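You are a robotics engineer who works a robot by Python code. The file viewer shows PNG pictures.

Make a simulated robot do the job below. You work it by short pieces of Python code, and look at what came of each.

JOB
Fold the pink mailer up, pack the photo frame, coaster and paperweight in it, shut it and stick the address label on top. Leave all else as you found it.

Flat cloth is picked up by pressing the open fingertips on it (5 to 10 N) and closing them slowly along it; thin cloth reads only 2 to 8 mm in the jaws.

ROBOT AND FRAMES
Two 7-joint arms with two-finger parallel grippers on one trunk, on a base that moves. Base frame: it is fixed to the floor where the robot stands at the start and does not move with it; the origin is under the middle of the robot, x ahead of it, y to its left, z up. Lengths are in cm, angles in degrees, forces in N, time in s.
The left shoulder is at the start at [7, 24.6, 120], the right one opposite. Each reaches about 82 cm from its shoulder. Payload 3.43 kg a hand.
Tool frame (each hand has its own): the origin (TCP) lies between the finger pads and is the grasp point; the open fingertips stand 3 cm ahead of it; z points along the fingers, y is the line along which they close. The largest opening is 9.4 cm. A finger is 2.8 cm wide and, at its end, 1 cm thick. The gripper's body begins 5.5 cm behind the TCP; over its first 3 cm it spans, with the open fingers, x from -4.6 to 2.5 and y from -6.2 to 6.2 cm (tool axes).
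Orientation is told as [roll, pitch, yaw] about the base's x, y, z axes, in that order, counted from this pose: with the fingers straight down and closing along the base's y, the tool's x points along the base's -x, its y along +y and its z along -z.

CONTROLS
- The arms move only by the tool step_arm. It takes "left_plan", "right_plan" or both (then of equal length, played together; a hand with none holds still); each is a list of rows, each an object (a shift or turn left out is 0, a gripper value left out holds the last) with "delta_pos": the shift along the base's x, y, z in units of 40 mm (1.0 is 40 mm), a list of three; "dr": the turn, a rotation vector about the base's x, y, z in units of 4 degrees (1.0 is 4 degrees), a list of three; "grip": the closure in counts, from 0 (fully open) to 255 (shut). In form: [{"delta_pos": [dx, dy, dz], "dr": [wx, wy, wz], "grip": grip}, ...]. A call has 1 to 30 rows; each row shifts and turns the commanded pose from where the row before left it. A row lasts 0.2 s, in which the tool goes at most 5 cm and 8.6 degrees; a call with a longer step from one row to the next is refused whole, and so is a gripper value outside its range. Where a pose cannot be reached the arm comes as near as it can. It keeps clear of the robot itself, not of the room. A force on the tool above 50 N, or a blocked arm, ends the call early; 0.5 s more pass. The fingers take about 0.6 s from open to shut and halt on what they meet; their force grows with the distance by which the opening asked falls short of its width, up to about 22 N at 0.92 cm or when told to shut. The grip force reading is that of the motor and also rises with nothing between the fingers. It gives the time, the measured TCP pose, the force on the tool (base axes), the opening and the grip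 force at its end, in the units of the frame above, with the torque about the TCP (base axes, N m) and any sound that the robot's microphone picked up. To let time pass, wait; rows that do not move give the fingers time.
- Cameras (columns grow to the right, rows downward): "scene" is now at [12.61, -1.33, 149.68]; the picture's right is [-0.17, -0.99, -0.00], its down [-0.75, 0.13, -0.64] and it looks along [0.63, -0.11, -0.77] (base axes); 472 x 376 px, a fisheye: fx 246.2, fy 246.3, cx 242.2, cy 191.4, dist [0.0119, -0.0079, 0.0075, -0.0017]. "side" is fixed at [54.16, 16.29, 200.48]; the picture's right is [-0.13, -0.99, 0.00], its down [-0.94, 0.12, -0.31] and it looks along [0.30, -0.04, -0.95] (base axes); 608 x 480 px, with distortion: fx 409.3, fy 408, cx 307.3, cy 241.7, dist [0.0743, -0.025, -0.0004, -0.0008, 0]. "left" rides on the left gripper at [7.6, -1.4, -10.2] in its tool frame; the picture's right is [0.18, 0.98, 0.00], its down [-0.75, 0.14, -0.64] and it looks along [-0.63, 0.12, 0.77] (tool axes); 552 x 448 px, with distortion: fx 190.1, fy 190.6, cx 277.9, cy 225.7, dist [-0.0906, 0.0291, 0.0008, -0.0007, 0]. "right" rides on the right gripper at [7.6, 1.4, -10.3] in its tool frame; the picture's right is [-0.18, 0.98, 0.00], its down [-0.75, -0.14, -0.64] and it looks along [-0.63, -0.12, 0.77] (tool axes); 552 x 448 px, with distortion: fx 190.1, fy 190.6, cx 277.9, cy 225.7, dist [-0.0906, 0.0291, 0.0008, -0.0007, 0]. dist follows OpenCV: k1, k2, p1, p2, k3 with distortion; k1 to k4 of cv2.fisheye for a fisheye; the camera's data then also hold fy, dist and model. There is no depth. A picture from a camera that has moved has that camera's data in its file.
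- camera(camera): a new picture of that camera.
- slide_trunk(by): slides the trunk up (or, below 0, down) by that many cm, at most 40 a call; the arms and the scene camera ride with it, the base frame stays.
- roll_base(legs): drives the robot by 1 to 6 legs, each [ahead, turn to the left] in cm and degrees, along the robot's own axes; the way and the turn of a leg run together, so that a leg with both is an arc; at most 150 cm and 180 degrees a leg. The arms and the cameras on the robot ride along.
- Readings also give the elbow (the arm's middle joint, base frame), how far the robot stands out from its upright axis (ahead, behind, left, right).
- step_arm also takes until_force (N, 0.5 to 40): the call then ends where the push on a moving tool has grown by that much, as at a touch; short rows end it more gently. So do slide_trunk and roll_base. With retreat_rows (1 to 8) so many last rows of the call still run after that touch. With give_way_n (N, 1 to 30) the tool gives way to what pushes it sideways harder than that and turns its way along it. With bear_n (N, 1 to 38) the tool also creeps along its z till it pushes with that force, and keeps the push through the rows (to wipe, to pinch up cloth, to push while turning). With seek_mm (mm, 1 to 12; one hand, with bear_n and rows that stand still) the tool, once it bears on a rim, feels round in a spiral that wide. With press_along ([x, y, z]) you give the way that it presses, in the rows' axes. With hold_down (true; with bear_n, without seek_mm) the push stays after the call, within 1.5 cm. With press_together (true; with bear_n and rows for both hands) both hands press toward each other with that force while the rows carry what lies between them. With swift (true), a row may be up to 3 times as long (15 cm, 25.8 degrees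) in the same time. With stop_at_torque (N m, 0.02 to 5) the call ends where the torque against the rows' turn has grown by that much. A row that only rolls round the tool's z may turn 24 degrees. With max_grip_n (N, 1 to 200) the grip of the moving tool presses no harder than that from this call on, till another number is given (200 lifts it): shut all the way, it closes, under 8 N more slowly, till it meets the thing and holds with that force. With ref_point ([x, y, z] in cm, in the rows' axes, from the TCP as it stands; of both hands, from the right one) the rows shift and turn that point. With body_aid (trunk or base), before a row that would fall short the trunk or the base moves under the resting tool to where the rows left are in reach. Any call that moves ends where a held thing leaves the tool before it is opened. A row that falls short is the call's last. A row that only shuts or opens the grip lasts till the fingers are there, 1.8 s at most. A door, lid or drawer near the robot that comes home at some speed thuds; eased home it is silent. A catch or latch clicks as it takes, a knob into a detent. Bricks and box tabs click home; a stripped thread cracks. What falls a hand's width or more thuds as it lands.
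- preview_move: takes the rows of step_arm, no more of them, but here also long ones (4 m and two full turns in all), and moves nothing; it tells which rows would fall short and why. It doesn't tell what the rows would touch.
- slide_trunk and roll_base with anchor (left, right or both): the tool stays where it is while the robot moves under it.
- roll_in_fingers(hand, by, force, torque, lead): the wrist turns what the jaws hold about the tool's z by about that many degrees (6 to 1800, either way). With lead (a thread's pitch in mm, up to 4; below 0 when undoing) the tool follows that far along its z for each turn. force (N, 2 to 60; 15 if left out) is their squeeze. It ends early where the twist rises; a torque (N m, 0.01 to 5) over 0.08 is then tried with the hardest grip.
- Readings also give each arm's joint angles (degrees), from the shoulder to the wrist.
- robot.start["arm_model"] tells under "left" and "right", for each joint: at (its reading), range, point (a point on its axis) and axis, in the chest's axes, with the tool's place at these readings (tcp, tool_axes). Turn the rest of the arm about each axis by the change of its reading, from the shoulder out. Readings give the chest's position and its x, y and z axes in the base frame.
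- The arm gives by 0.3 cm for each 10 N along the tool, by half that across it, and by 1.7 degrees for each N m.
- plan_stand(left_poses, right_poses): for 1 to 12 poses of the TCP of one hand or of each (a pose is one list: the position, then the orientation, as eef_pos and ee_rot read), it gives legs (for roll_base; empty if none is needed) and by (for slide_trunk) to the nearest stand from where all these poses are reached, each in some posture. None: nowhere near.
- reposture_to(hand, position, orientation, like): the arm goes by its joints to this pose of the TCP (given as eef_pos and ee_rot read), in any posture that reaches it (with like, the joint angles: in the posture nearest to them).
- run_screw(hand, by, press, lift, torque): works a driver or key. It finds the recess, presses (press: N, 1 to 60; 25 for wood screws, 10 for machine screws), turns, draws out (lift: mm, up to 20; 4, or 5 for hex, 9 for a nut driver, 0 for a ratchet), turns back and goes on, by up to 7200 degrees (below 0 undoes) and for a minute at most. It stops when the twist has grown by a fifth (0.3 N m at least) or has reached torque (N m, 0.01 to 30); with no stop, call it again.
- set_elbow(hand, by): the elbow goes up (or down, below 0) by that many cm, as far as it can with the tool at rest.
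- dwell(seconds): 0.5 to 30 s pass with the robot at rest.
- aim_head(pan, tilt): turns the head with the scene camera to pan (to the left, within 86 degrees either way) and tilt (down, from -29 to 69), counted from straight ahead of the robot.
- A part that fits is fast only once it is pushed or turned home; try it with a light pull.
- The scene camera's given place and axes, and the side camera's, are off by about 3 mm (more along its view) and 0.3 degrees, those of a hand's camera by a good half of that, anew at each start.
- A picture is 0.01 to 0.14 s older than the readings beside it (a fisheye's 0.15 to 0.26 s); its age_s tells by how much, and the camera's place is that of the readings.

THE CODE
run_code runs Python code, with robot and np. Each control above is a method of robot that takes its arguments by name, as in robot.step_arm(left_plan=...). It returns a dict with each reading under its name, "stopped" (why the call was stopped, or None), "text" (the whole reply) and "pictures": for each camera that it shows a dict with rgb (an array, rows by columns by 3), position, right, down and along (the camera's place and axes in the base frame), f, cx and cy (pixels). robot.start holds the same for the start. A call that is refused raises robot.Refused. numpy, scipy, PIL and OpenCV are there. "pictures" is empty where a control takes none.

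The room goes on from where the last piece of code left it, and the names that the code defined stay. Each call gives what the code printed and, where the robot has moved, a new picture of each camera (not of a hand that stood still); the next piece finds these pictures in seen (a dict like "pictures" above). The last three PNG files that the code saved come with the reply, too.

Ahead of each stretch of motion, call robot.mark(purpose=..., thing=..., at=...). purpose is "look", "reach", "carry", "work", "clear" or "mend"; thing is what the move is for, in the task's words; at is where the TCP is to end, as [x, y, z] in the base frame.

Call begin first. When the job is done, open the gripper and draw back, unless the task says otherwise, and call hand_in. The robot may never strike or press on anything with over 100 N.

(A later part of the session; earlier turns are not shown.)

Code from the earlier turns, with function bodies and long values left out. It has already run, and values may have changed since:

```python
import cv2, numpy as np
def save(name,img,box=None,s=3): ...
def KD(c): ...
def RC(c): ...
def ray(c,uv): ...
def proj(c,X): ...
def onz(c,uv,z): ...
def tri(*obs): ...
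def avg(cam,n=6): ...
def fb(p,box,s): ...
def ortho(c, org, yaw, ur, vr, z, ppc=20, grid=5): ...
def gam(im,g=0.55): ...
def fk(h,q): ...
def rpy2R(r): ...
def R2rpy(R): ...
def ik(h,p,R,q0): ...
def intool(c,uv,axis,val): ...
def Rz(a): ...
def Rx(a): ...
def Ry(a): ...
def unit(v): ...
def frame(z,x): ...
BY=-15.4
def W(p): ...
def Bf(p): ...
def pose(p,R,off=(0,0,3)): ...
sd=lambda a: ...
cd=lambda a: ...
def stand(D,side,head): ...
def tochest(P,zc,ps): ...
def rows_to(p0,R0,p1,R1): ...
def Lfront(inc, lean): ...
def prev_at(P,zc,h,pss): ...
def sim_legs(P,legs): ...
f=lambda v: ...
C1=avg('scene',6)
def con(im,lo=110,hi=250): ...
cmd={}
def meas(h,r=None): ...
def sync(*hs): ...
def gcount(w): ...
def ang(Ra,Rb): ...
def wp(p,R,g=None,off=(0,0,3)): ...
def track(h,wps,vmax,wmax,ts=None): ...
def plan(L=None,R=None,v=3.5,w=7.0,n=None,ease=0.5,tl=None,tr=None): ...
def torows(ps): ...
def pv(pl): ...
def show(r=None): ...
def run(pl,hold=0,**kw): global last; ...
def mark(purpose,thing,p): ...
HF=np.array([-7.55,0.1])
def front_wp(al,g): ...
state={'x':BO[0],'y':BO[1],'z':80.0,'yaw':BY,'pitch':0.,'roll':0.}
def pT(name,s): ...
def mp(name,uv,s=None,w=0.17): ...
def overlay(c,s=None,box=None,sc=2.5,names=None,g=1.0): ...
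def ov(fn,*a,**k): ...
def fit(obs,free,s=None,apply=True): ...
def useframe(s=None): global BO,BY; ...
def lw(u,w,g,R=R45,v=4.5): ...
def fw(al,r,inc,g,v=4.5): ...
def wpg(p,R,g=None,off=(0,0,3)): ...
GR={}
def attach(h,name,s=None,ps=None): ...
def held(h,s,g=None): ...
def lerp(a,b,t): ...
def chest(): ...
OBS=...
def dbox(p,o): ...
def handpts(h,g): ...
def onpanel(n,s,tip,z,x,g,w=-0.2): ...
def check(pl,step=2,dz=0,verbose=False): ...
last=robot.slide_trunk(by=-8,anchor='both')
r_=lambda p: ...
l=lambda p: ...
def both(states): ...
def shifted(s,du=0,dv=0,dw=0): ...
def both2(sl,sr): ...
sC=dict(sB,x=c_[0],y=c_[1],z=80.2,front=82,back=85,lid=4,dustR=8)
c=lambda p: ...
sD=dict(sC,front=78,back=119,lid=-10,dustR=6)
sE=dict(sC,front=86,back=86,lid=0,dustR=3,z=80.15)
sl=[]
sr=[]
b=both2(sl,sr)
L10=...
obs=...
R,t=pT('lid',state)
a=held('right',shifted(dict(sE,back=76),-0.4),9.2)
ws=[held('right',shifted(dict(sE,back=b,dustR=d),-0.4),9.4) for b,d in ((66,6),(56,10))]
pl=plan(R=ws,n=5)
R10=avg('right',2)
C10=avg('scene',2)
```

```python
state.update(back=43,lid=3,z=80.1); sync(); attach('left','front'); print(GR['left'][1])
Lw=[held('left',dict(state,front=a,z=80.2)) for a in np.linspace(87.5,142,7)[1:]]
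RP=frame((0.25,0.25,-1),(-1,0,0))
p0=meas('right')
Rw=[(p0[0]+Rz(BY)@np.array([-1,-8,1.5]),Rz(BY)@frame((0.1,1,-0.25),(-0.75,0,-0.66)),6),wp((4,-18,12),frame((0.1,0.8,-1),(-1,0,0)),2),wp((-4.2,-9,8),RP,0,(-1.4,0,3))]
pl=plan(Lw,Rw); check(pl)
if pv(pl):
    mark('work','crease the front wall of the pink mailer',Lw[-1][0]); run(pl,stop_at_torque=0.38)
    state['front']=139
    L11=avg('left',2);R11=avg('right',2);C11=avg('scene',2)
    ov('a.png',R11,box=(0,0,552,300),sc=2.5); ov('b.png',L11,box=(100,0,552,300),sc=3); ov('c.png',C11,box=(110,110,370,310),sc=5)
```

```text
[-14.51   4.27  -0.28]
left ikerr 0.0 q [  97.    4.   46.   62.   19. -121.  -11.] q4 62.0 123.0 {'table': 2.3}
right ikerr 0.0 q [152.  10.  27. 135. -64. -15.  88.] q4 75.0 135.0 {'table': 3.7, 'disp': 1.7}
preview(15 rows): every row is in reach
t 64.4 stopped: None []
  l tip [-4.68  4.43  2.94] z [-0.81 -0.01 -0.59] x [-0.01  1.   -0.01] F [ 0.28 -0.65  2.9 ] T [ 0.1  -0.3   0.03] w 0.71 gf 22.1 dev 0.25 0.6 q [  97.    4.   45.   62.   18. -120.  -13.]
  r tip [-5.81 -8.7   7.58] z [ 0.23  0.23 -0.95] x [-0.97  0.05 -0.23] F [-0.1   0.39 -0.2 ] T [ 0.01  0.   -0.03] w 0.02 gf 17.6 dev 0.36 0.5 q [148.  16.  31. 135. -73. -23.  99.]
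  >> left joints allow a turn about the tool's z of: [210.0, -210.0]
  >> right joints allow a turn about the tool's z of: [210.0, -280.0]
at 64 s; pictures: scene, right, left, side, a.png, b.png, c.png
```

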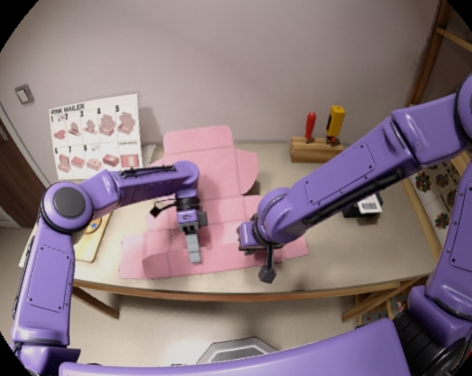

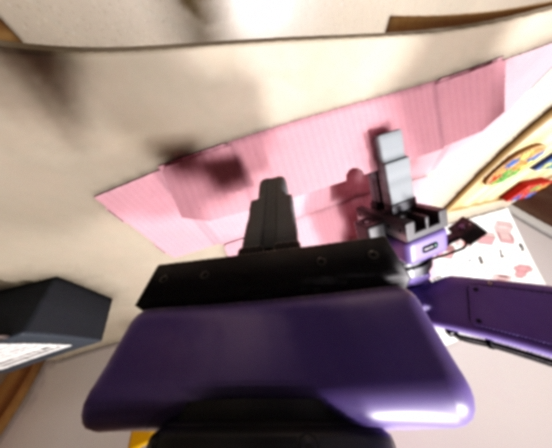

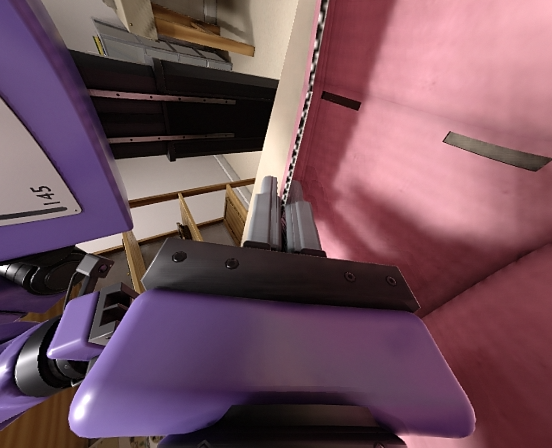

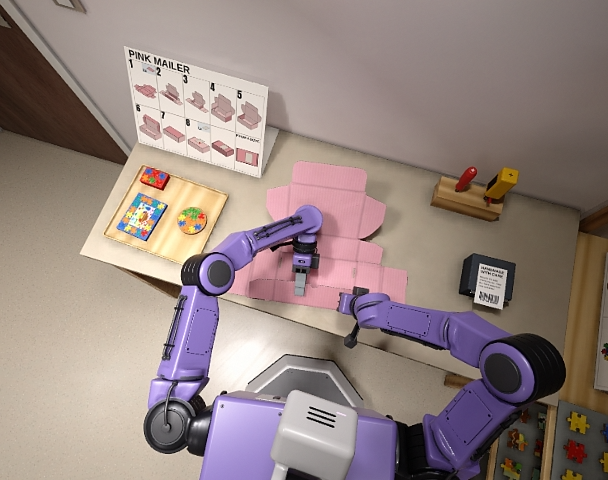

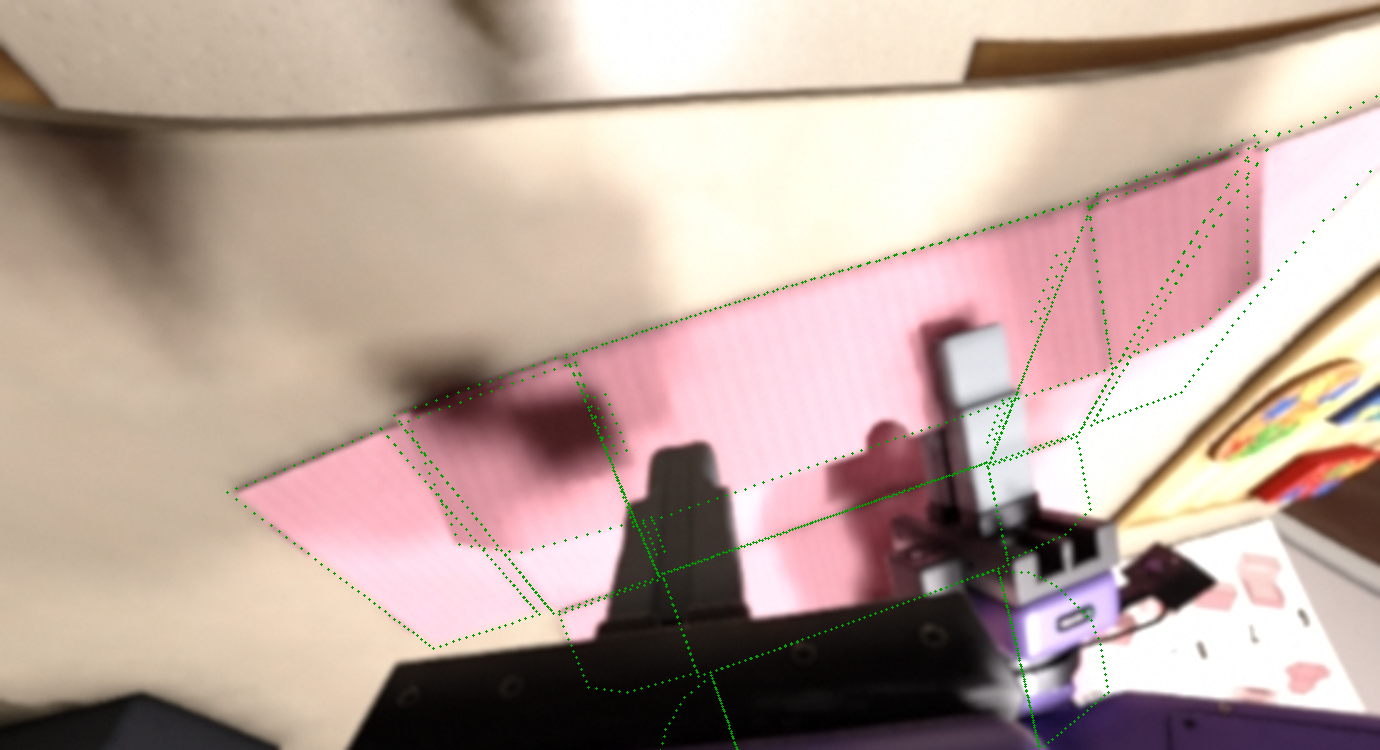

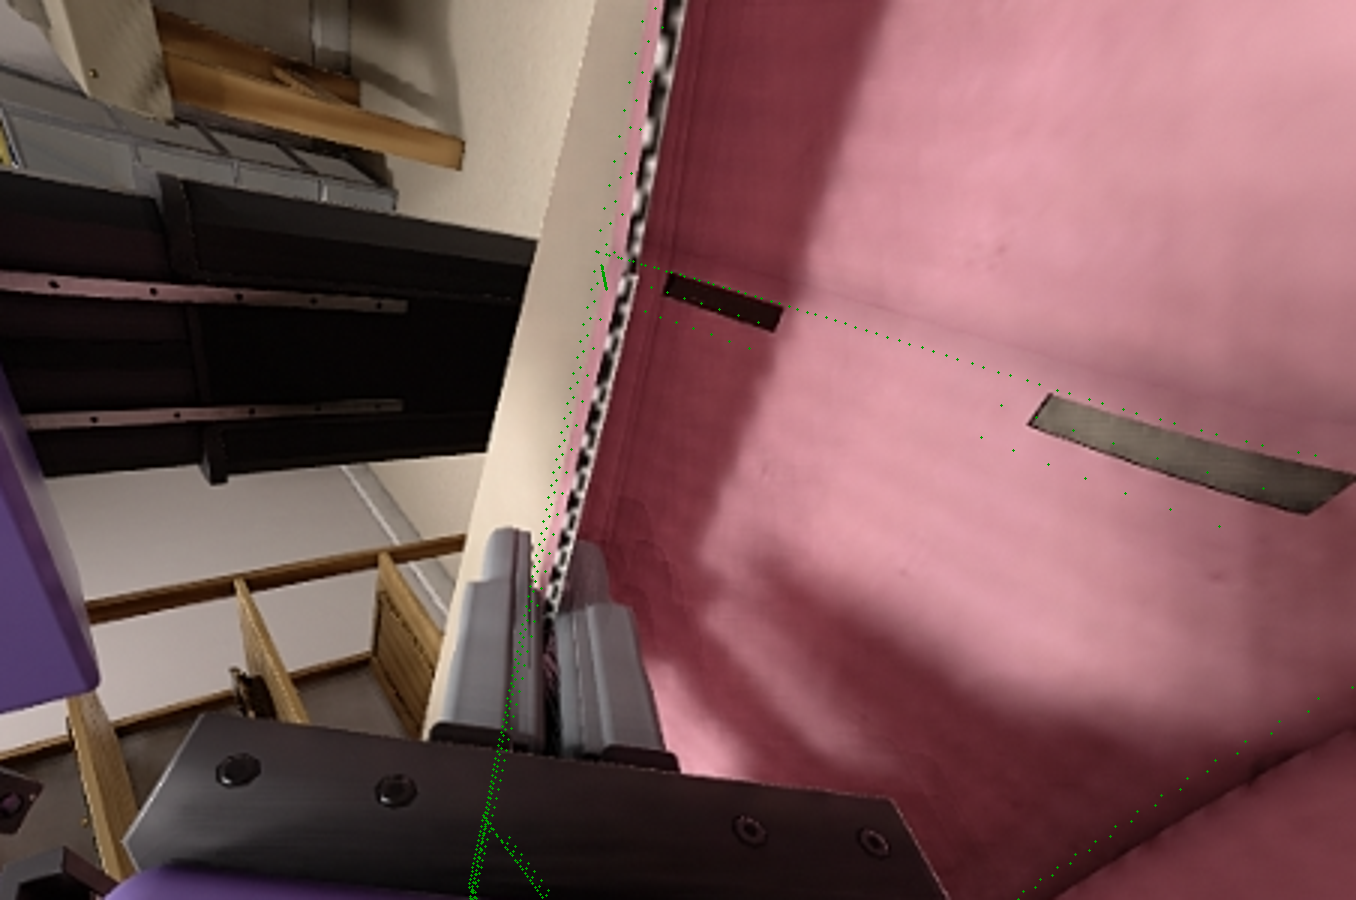

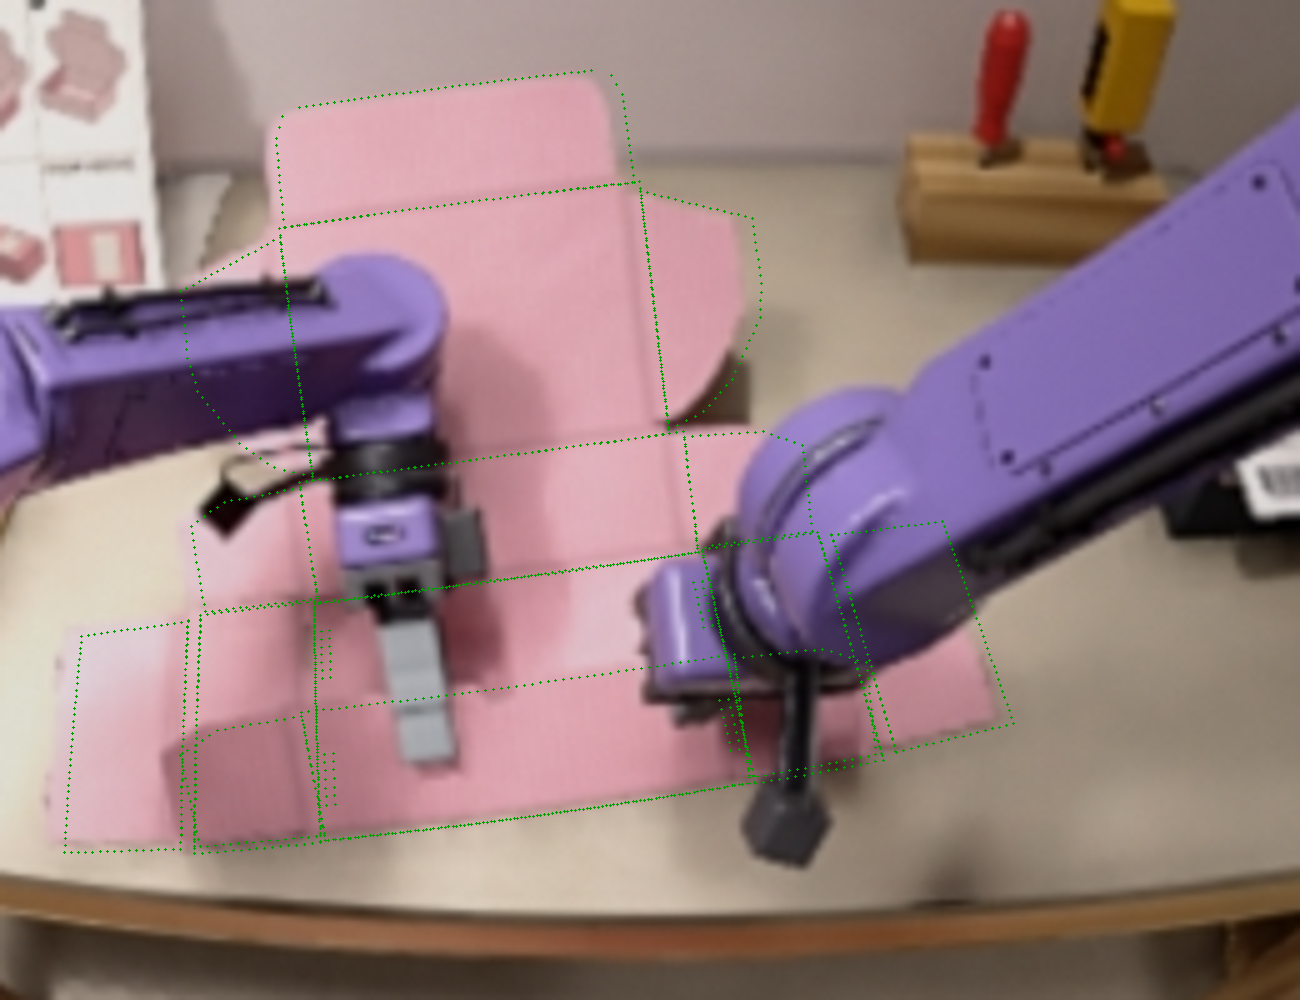

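```python
c_=W((0.2,0.2,0)); state.update(x=c_[0],y=c_[1],front=140); useframe()
RP=frame((0.25,0.12,-1),(-1,0,0))
def rp(al,off=0.4,r=6.0):
    T=HF+r*np.array([-cd(al),sd(al)])+off*np.array([-sd(al),-cd(al)]); return wp((T[0],-8.3,T[1]),RP,0,(-1.4,0,3))
sync('right')
mark('work','crease the front wall of the pink mailer',rp(175)[0])
ok=run(plan(R=[rp(140,1.6),rp(142)],v=1.2),until_force=5)
```

```text
t 67.0 stopped: stopped in row 4 (right hand): the force on the tool changed by as much as was asked; the commanded pose now lies on the row's line, as far along as the tool got []
  l tip [-4.88  4.29  2.94] z [-0.81 -0.01 -0.59] x [-0.01  1.   -0.01] F [-0.35  1.67  1.6 ] T [ 0.03 -0.14  0.09] w 0.7 gf 21.3 dev 0.29 0.4 q [  97.    4.   45.   62.   18. -120.  -13.]
  r tip [-4.45 -8.45  3.9 ] z [ 0.24  0.12 -0.96] x [-0.97  0.03 -0.24] F [ 0.45 -0.91  0.2 ] T [-0.03 -0.01 -0.02] w 0.02 gf 16.9 dev 0.24 0.3 q [143.   4.  31. 129. -77. -24. 106.]
  >> right joints allow a turn about the tool's z of: [160.0, -280.0]
  >> stopped in row 4 (right hand): the force on the tool changed by as much as was asked; the commanded pose now lies on the row's line, as far along as the tool got
at 67 s; pictures: scene, right, side
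```

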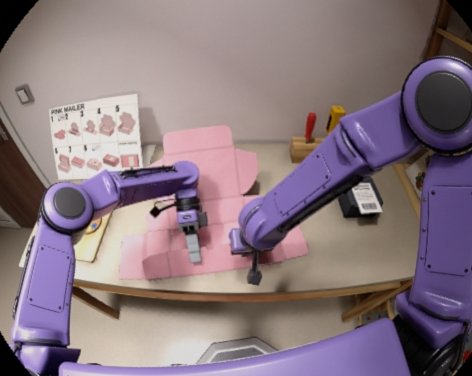

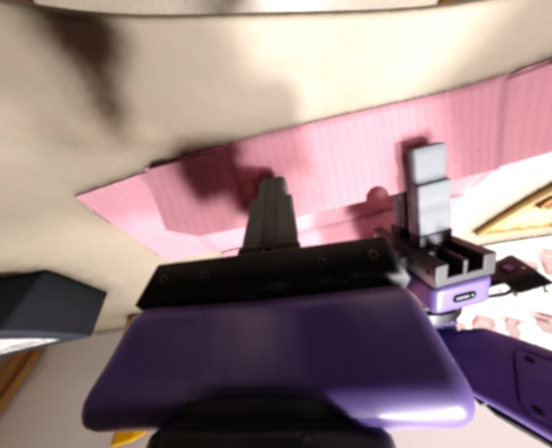

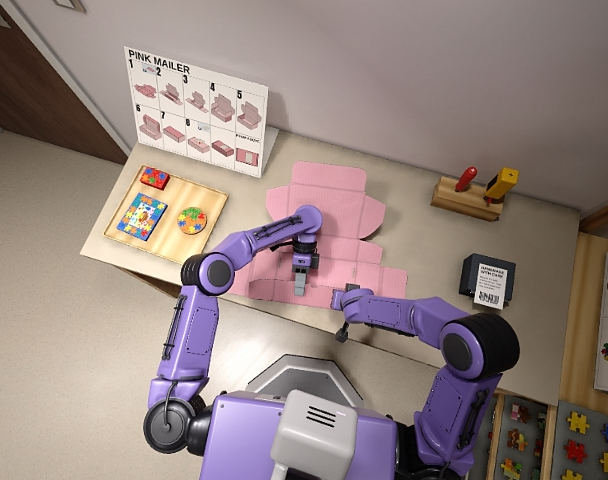

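```python
sync()
p0=meas('left')
mark('clear','front wall of the pink mailer',p0[0]-4*p0[1][:,2])
run(plan([(p0[0]-0.3*p0[1][:,2],p0[1],2.2)],[rp(147)],n=3),until_force=14)
Lw=[(p0[0]-3.8*p0[1][:,2]+np.array([0,0,0.3]),p0[1],2.4),wp((2.5,9,11),frame((-0.65,-0.35,-0.65),(-0.3,0.95,-0.2)),3.5)]
pl=plan(Lw,[rp(148),rp(152)],tr=[0.5,1]); check(pl)
if pv(pl):
    run(pl)
    mark('work','crease the front wall of the pink mailer',rp(178)[0])
    run(plan(R=[rp(160),rp(170),rp(178)],v=0.6,ease=0),until_force=9)
    state['front']=175
    ov('a.png',avg('right',2),box=(0,0,552,300),sc=2.5); ov('b.png',avg('left',2),box=(0,0,552,300),sc=2.5)
```

```text
t 68.3 stopped: None []
  l tip [-4.66  4.36  3.06] z [-0.81 -0.01 -0.59] x [-0.01  1.   -0.01] F [ 0.58 -0.98  0.4 ] T [-0.02  0.    0.04] w 2.25 gf 0.0 dev 0.10 0.1 q [  97.    4.   45.   62.   19. -121.  -12.]
  r tip [-4.16 -8.47  3.8 ] z [ 0.24  0.11 -0.96] x [-0.97  0.03 -0.24] F [-2.1  -2.95  7.  ] T [-0.07 -0.11 -0.06] w 0.02 gf 17.5 dev 0.48 0.3 q [142.   4.  31. 128. -76. -24. 106.]
  >> left joints allow a turn about the tool's z of: [210.0, -210.0]
  >> right joints allow a turn about the tool's z of: [150.0, -280.0]
left ikerr 0.0 q [ 106.   20.   47.   65.   21. -114.  -16.] q4 53.0 65.0 {'table': 1.4, 'card': 7.5}
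right ikerr 0.0 q [140.   3.  30. 127. -78. -22. 107.] q4 127.0 127.0 {'table': 2.5}
preview(5 rows): every row is in reach
t 71.0 stopped: None []
  l tip [ 2.57  8.82 11.14] z [-0.66 -0.36 -0.67] x [-0.3   0.93 -0.2 ] F [ 0.74 -0.42  0.5 ] T [-0.01  0.01 -0.02] w 3.49 gf 0.1 dev 0.25 0.4 q [ 107.   19.   46.   65.   22. -114.  -16.]
  r tip [-3.65 -8.23  3.39] z [ 0.25  0.11 -0.96] x [-0.97  0.04 -0.24] F [-1.98 -1.47 10.5 ] T [-0.05 -0.18 -0.05] w 0.02 gf 17.2 dev 0.47 0.6 q [141.   4.  31. 127. -77. -23. 106.]
  >> left joints allow a turn about the tool's z of: [210.0, -210.0]
  >> right joints allow a turn about the tool's z of: [140.0, -280.0]
t 72.1 stopped: stopped in row 3 (right hand): the force on the tool changed by as much as was asked; the commanded pose now lies on the row's line, as far along as the tool got []
  l tip [ 2.6   8.81 11.12] z [-0.66 -0.36 -0.66] x [-0.3   0.93 -0.2 ] F [-0.81  0.71  0.2 ] T [-0.01  0.02  0.  ] w 3.49 gf 0.0 dev 0.24 0.3 q [ 107.   19.   46.   65.   22. -114.  -16.]
  r tip [-3.5  -8.12  3.45] z [ 0.25  0.12 -0.96] x [-0.97  0.04 -0.24] F [-0.65  0.86  5.6 ] T [ 0.   -0.08  0.01] w 0.02 gf 17.5 dev 3.13 0.6 q [141.   3.  30. 127. -76. -23. 106.]
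  >> right joints allow a turn about the tool's z of: [140.0, -280.0]
  >> stopped in row 3 (right hand): the force on the tool changed by as much as was asked; the commanded pose now lies on the row's line, as far along as the tool got
at 72 s; pictures: scene, right, left, side, a.png, b.png
```

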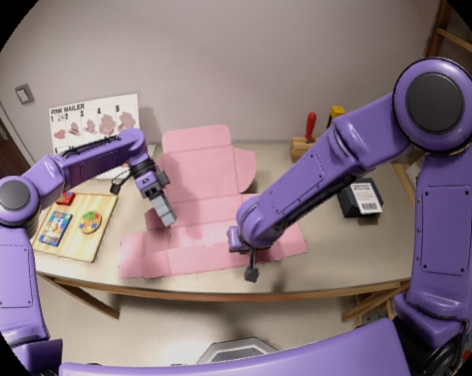

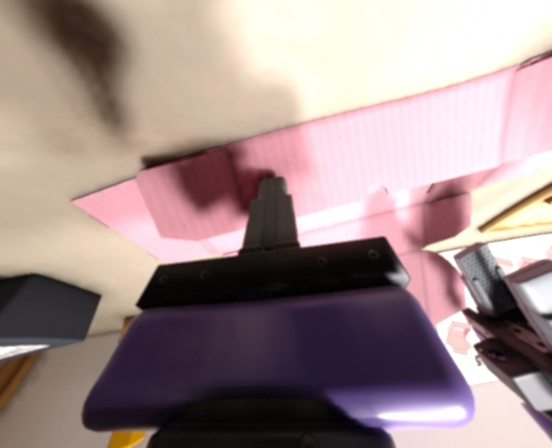

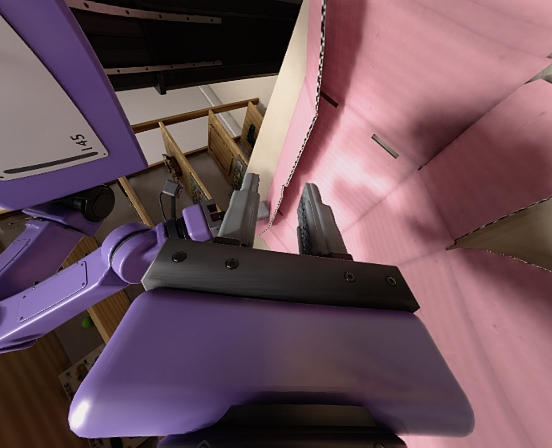

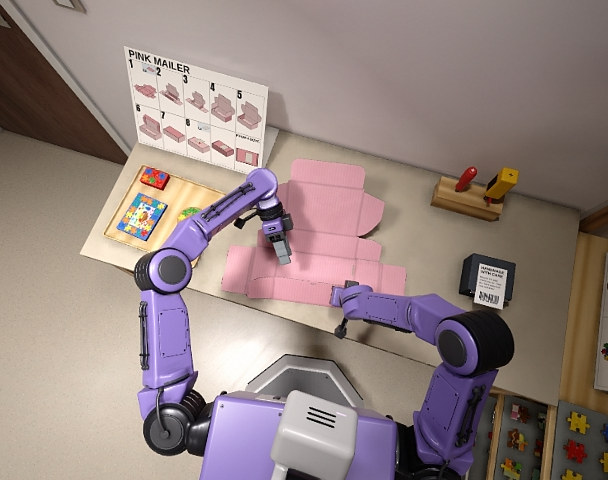

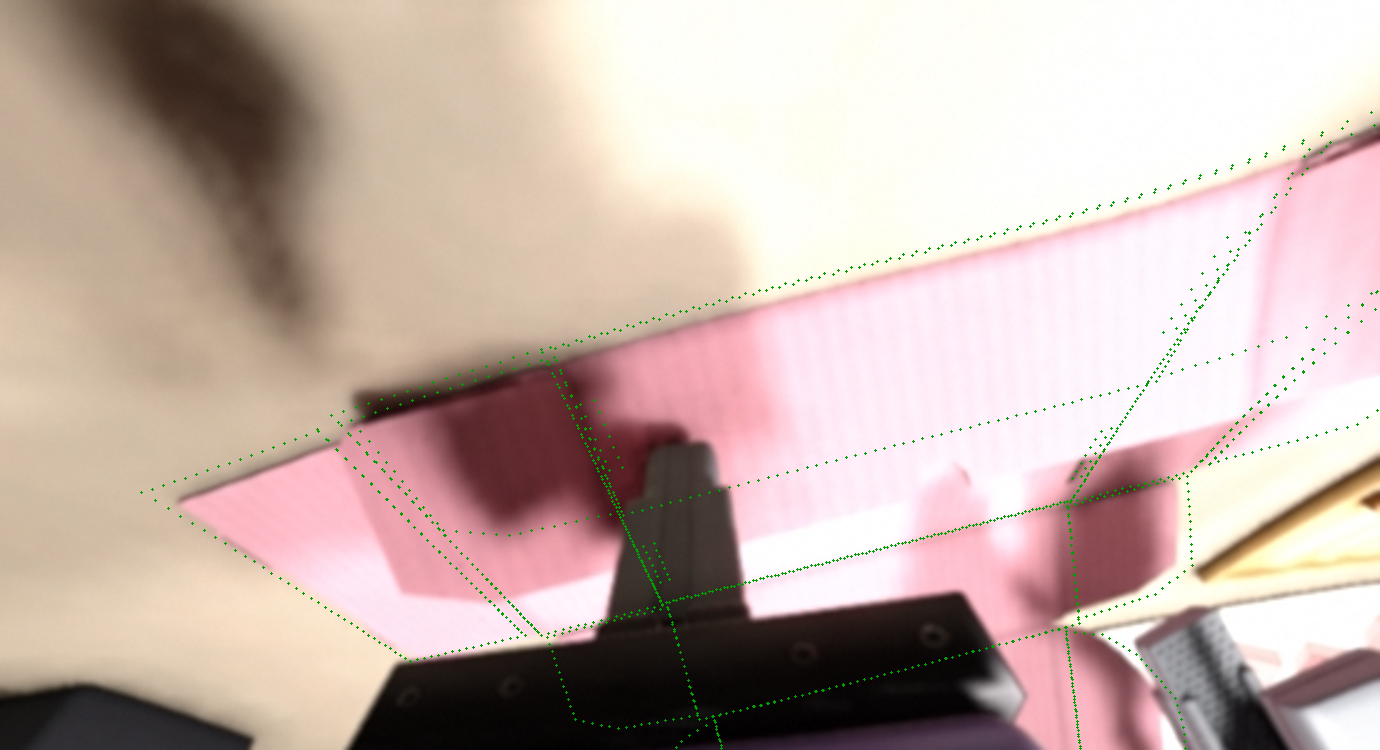

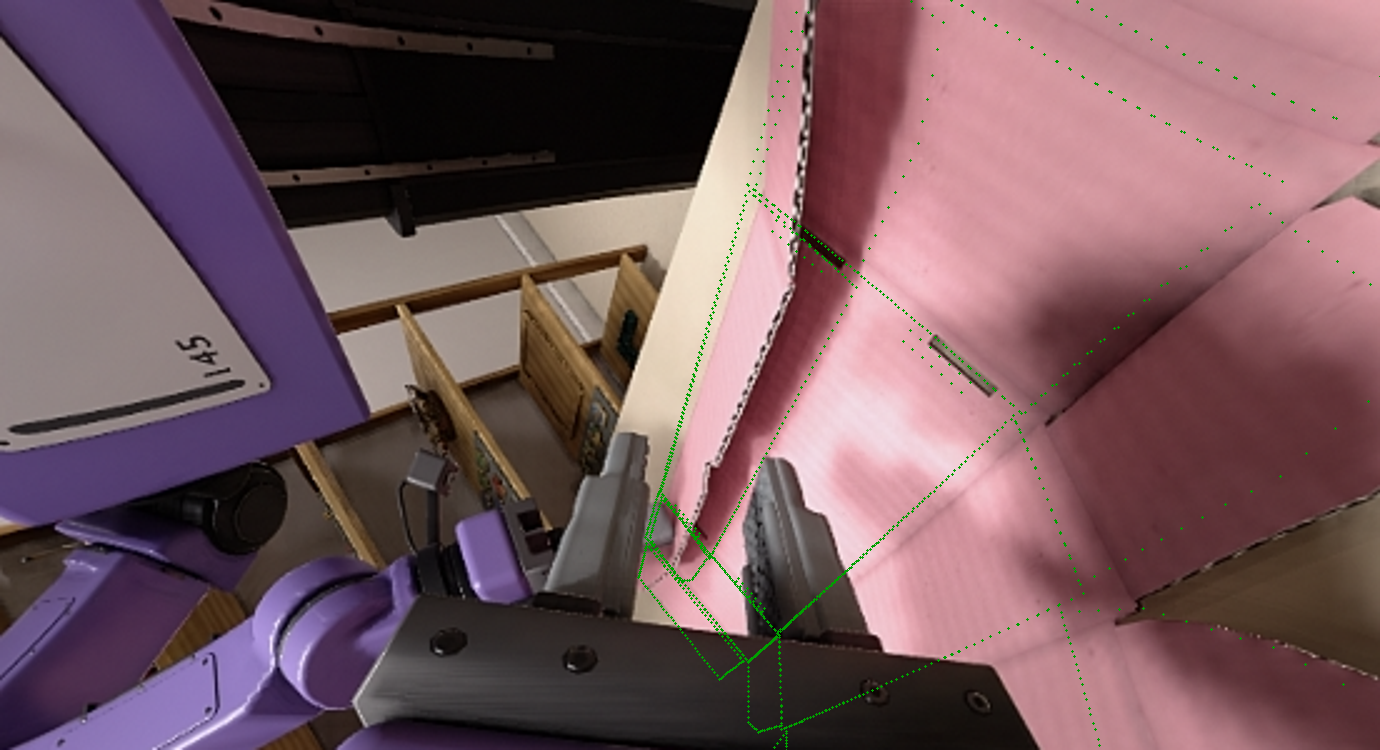

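```python
l2=lambda p:fb(p,(0,0),2.5)
L12=avg('left',2);R12=avg('right',2)
obs=[(L12,'base',(3.95,11.2),l2((963,366))),(L12,'base',(7.6,11.5),l2((1047,423))),(L12,'back',(14.7,11.3),l2((1135,608))),(L12,'front',(-14.7,11.45),l2((791,288))),(L12,'outL',(7.65,18.6),l2((1345,185))),
(R12,'inR',(-7.05,-26.7),l2((178,499))),(R12,'inR',(7.05,-26.7),l2((412,660))),(R12,'base',(-7.55,11.5),l2((1297,170)))]
state['front']=148
fit(obs,['x','y','yaw','back','front']); useframe(); sync()
def rq(al,v,off=0.5,r=6.0,R=RP):
    T=HF+r*np.array([-cd(al),sd(al)])+off*np.array([-sd(al),-cd(al)]); return wp((T[0],v,T[1]),R,0,(-1.4,0,3))
Rw=[rq(135,-8.3),rq(115,-8.3),rq(95,-8.3),rq(75,-8.5),rq(55,-10,r=6.2)]
Lw=[wp((8,17,13),frame((-0.35,-0.8,-0.5),(-0.6,0.55,-0.5)),6),onpanel('dustL',dict(state,dustL=10),(20,20),(0,-1,0),(-1,0,0),6.5,0.1)]
pl=plan(Lw,Rw,v=2.5); check(pl)
if pv(pl):
    mark('reach','lid of the pink mailer',Lw[-1][0]); run(pl,hold=2)
    state['front']=75
    L12=avg('left',2);R12=avg('right',2);C12=avg('scene',2)
    ov('a.png',R12,box=(0,0,552,300),sc=2.5); ov('b.png',L12,box=(0,0,552,300),sc=2.5); ov('c.png',C12,box=(110,110,370,310),sc=5)
```

```text
{'x': np.float64(80.75), 'y': np.float64(10.01), 'yaw': np.float64(-15.51), 'back': np.float64(36.3), 'front': np.float64(142.36)} res [1.1 0.9 1.3 2.  1.3 1.3 5.2 6.8]
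left ikerr 0.0 q [ 82.  40.  59.  46.  48. -96. -40.] q4 46.0 67.0 {'table': 4.5, 'card': 6.0}
right ikerr 0.3 q [150.   1.  34. 142. -91. -21. 129.] q4 126.0 142.0 {'table': 3.0}
preview(11 rows): every row is in reach
t 75.9 stopped: None []
  l tip [16.31 19.86  8.99] z [ 0.11 -0.98 -0.14] x [-0.77  0.   -0.63] F [0.  0.  0.4] T [-0.05 -0.    0.02] w 6.46 gf 0.1 dev 0.08 0.1 q [ 83.  41.  58.  48.  48. -95. -40.]
  r tip [-12.85 -10.02   4.32] z [ 0.23  0.12 -0.97] x [-0.97  0.02 -0.23] F [ 0.16 -0.58 -0.3 ] T [ 0.02 -0.    0.  ] w 0.02 gf 17.5 dev 0.24 0.7 q [152.   0.  34. 143. -95. -19. 132.]
  >> left joints allow a turn about the tool's z of: [140.0, -210.0]
  >> right joints allow a turn about the tool's z of: [40.0, -360.0]
at 76 s; pictures: scene, right, left, side, a.png, b.png, c.png
```

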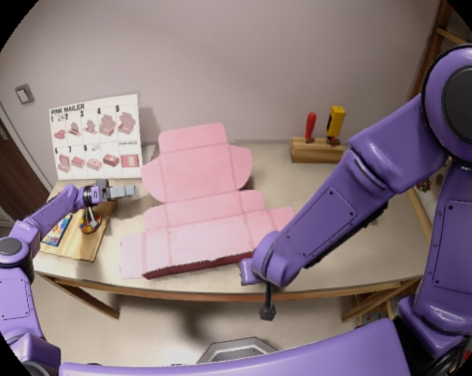

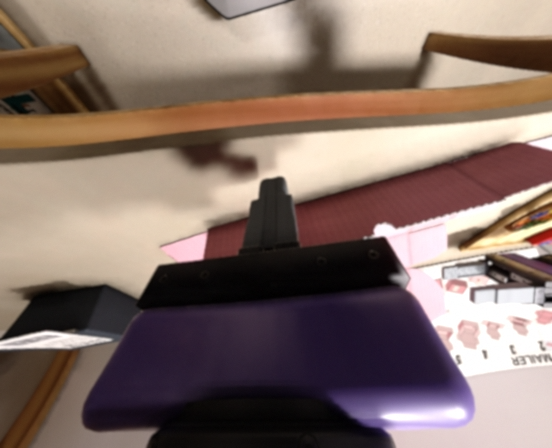

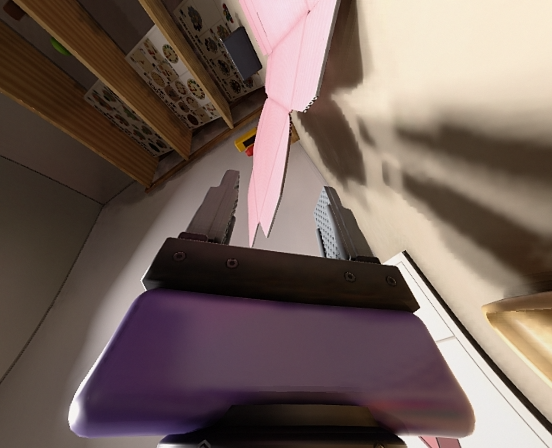

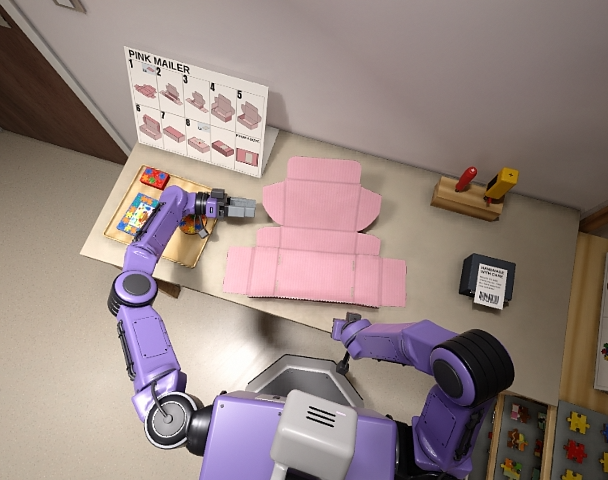

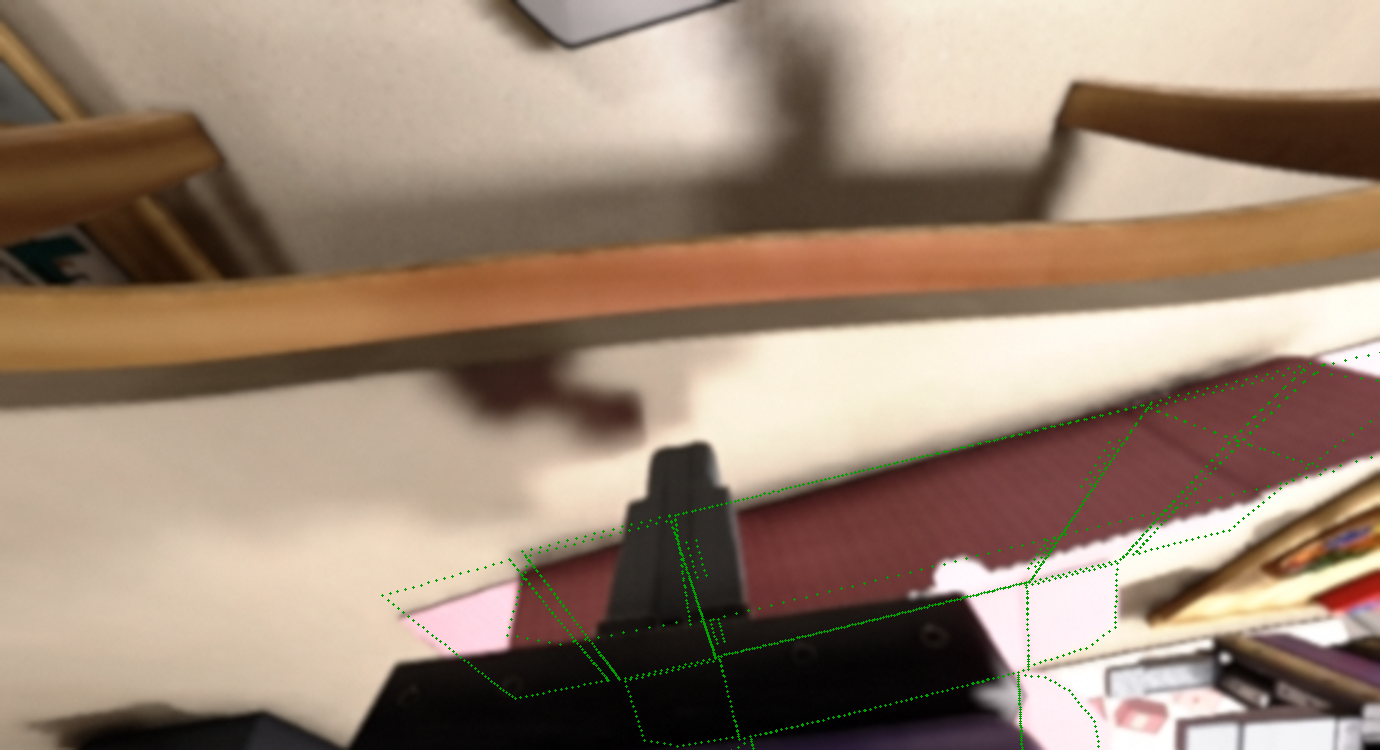

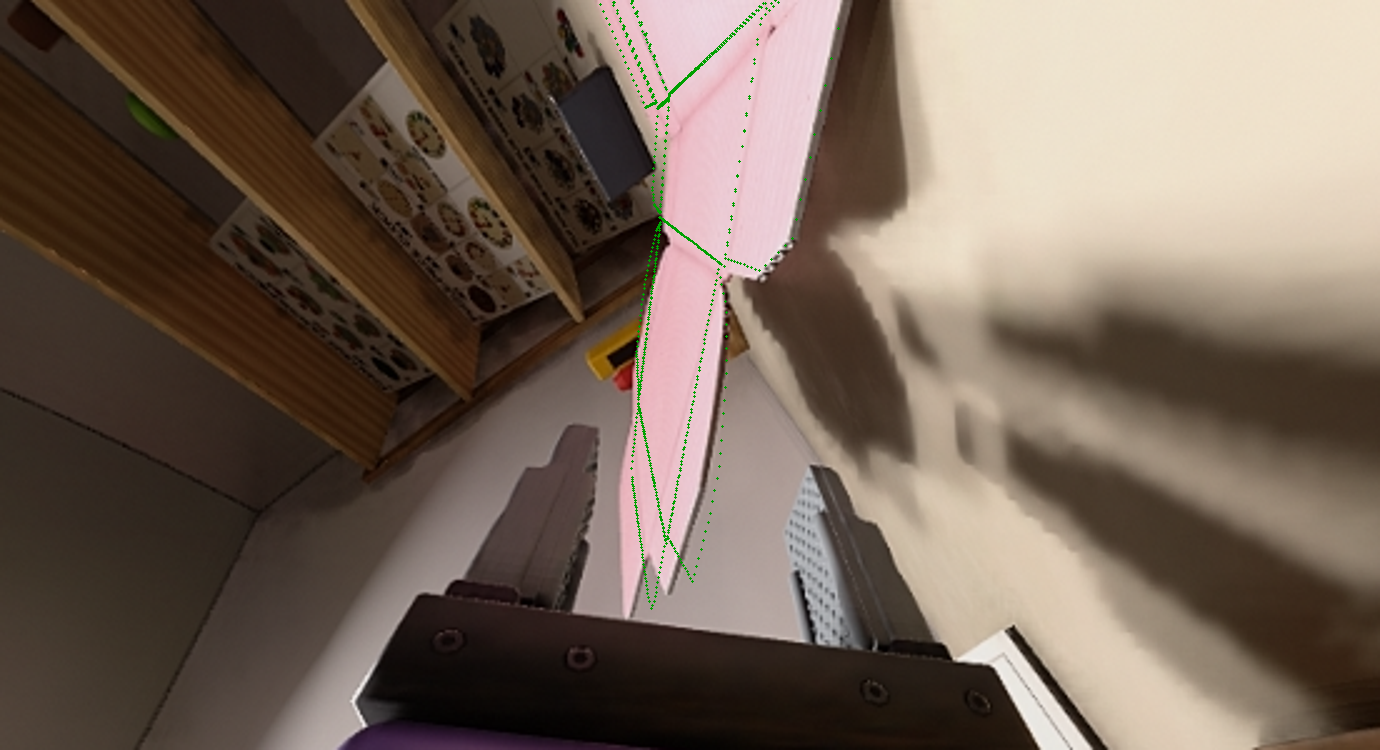

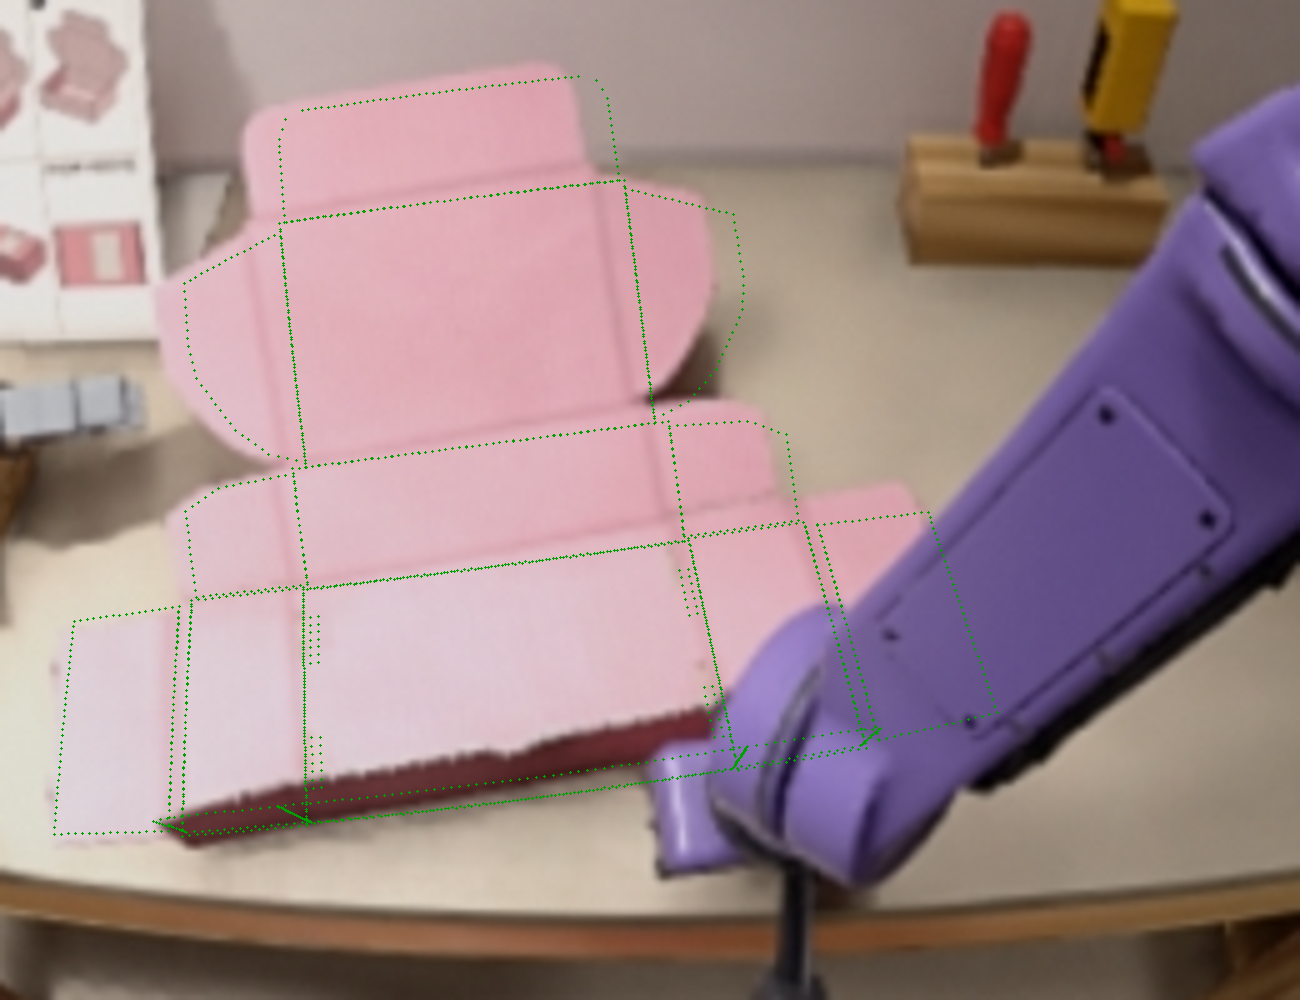

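```python
OBS['tray']=(np.array([106.8,53.8,80.6]),-23.5,np.array([13,15,0.8])); OBS['coaster']=(np.array([103.5,45.8,81]),0,np.array([4,4,1])); OBS['pw']=(np.array([118.5,56,82]),-23.5,np.array([2.8,3.8,2]))
obs=[(L12,'base',(7.6,11.5),l2((772,33))),(L12,'back',(14.7,11.3),l2((727,279))),(L12,'beL',(13.1,18.5),l2((787,241))),(L12,'dustL',(26.9,17),l2((666,592))),(L12,'lid',(29.75,10.4),l2((646,552))),(L12,'lid',(14.85,-10.8),l2((668,238))),
(R12,'inR',(-7.05,-26.7),l2((402,615))),(R12,'front',(-7.7,11.45),l2((1135,415))),(R12,'front',(-14.75,11.45),l2((1262,495))),(R12,'front',(-13.6,0),l2((958,558))),
(C12,'inR',(7.05,-26.7),c((905,484))),(C12,'dustR',(26.9,-17),c((702,194))),(C12,'lid',(29.75,10.4),c((249,222))),(C12,'lid',(29.75,-10.4),c((590,163))),(C12,'front',(-14.75,11.45),c((283,787))),(C12,'inL',(-7.05,26.7),c((50,850)))]
fit(obs,['x','y','yaw','back','lid','front']); useframe(); show()
ov('a.png',R12,box=(0,0,552,300),sc=2.5); ov('c.png',C12,box=(110,110,370,310),sc=5)
save('b.png',np.hstack([C1['rgb'][190:290,20:140],C12['rgb'][170:270,20:140]]),None,6)
check({'left':[cmd['left']+(6.5,)]})
```

```text
{'x': np.float64(81.72), 'y': np.float64(9.45), 'yaw': np.float64(-12.5), 'back': np.float64(38.47), 'lid': np.float64(6.1), 'front': np.float64(78.82)} res [2.3 2.6 1.3 1.3 1.4 0.4 3.1 4.  9.2 1.9 2.  2.8 3.  2.6 1.7 3.8]
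t 75.9 stopped: None []
  l tip [16.25 19.31  8.99] z [ 0.06 -0.99 -0.14] x [-0.77  0.04 -0.63] F [0.  0.  0.4] T [-0.05 -0.    0.02] w 6.46 gf 0.1 dev 0.08 0.1 q [ 83.  41.  58.  48.  48. -95. -40.]
  r tip [-14.44  -9.     4.32] z [ 0.24  0.1  -0.97] x [-0.97  0.07 -0.23] F [ 0.13 -0.59 -0.3 ] T [ 0.02 -0.01  0.  ] w 0.02 gf 17.5 dev 0.24 0.7 q [152.   0.  34. 143. -95. -19. 132.]
  >> left joints allow a turn about the tool's z of: [140.0, -210.0]
  >> right joints allow a turn about the tool's z of: [40.0, -360.0]
left ikerr 0.0 q [ 83.  40.  58.  47.  49. -95. -40.] q4 47.0 47.0 {'table': 4.5, 'tray': 3.3, 'coaster': 3.3, 'pw': 7.7}
at 76 s; pictures: a.png, c.png, b.png
```

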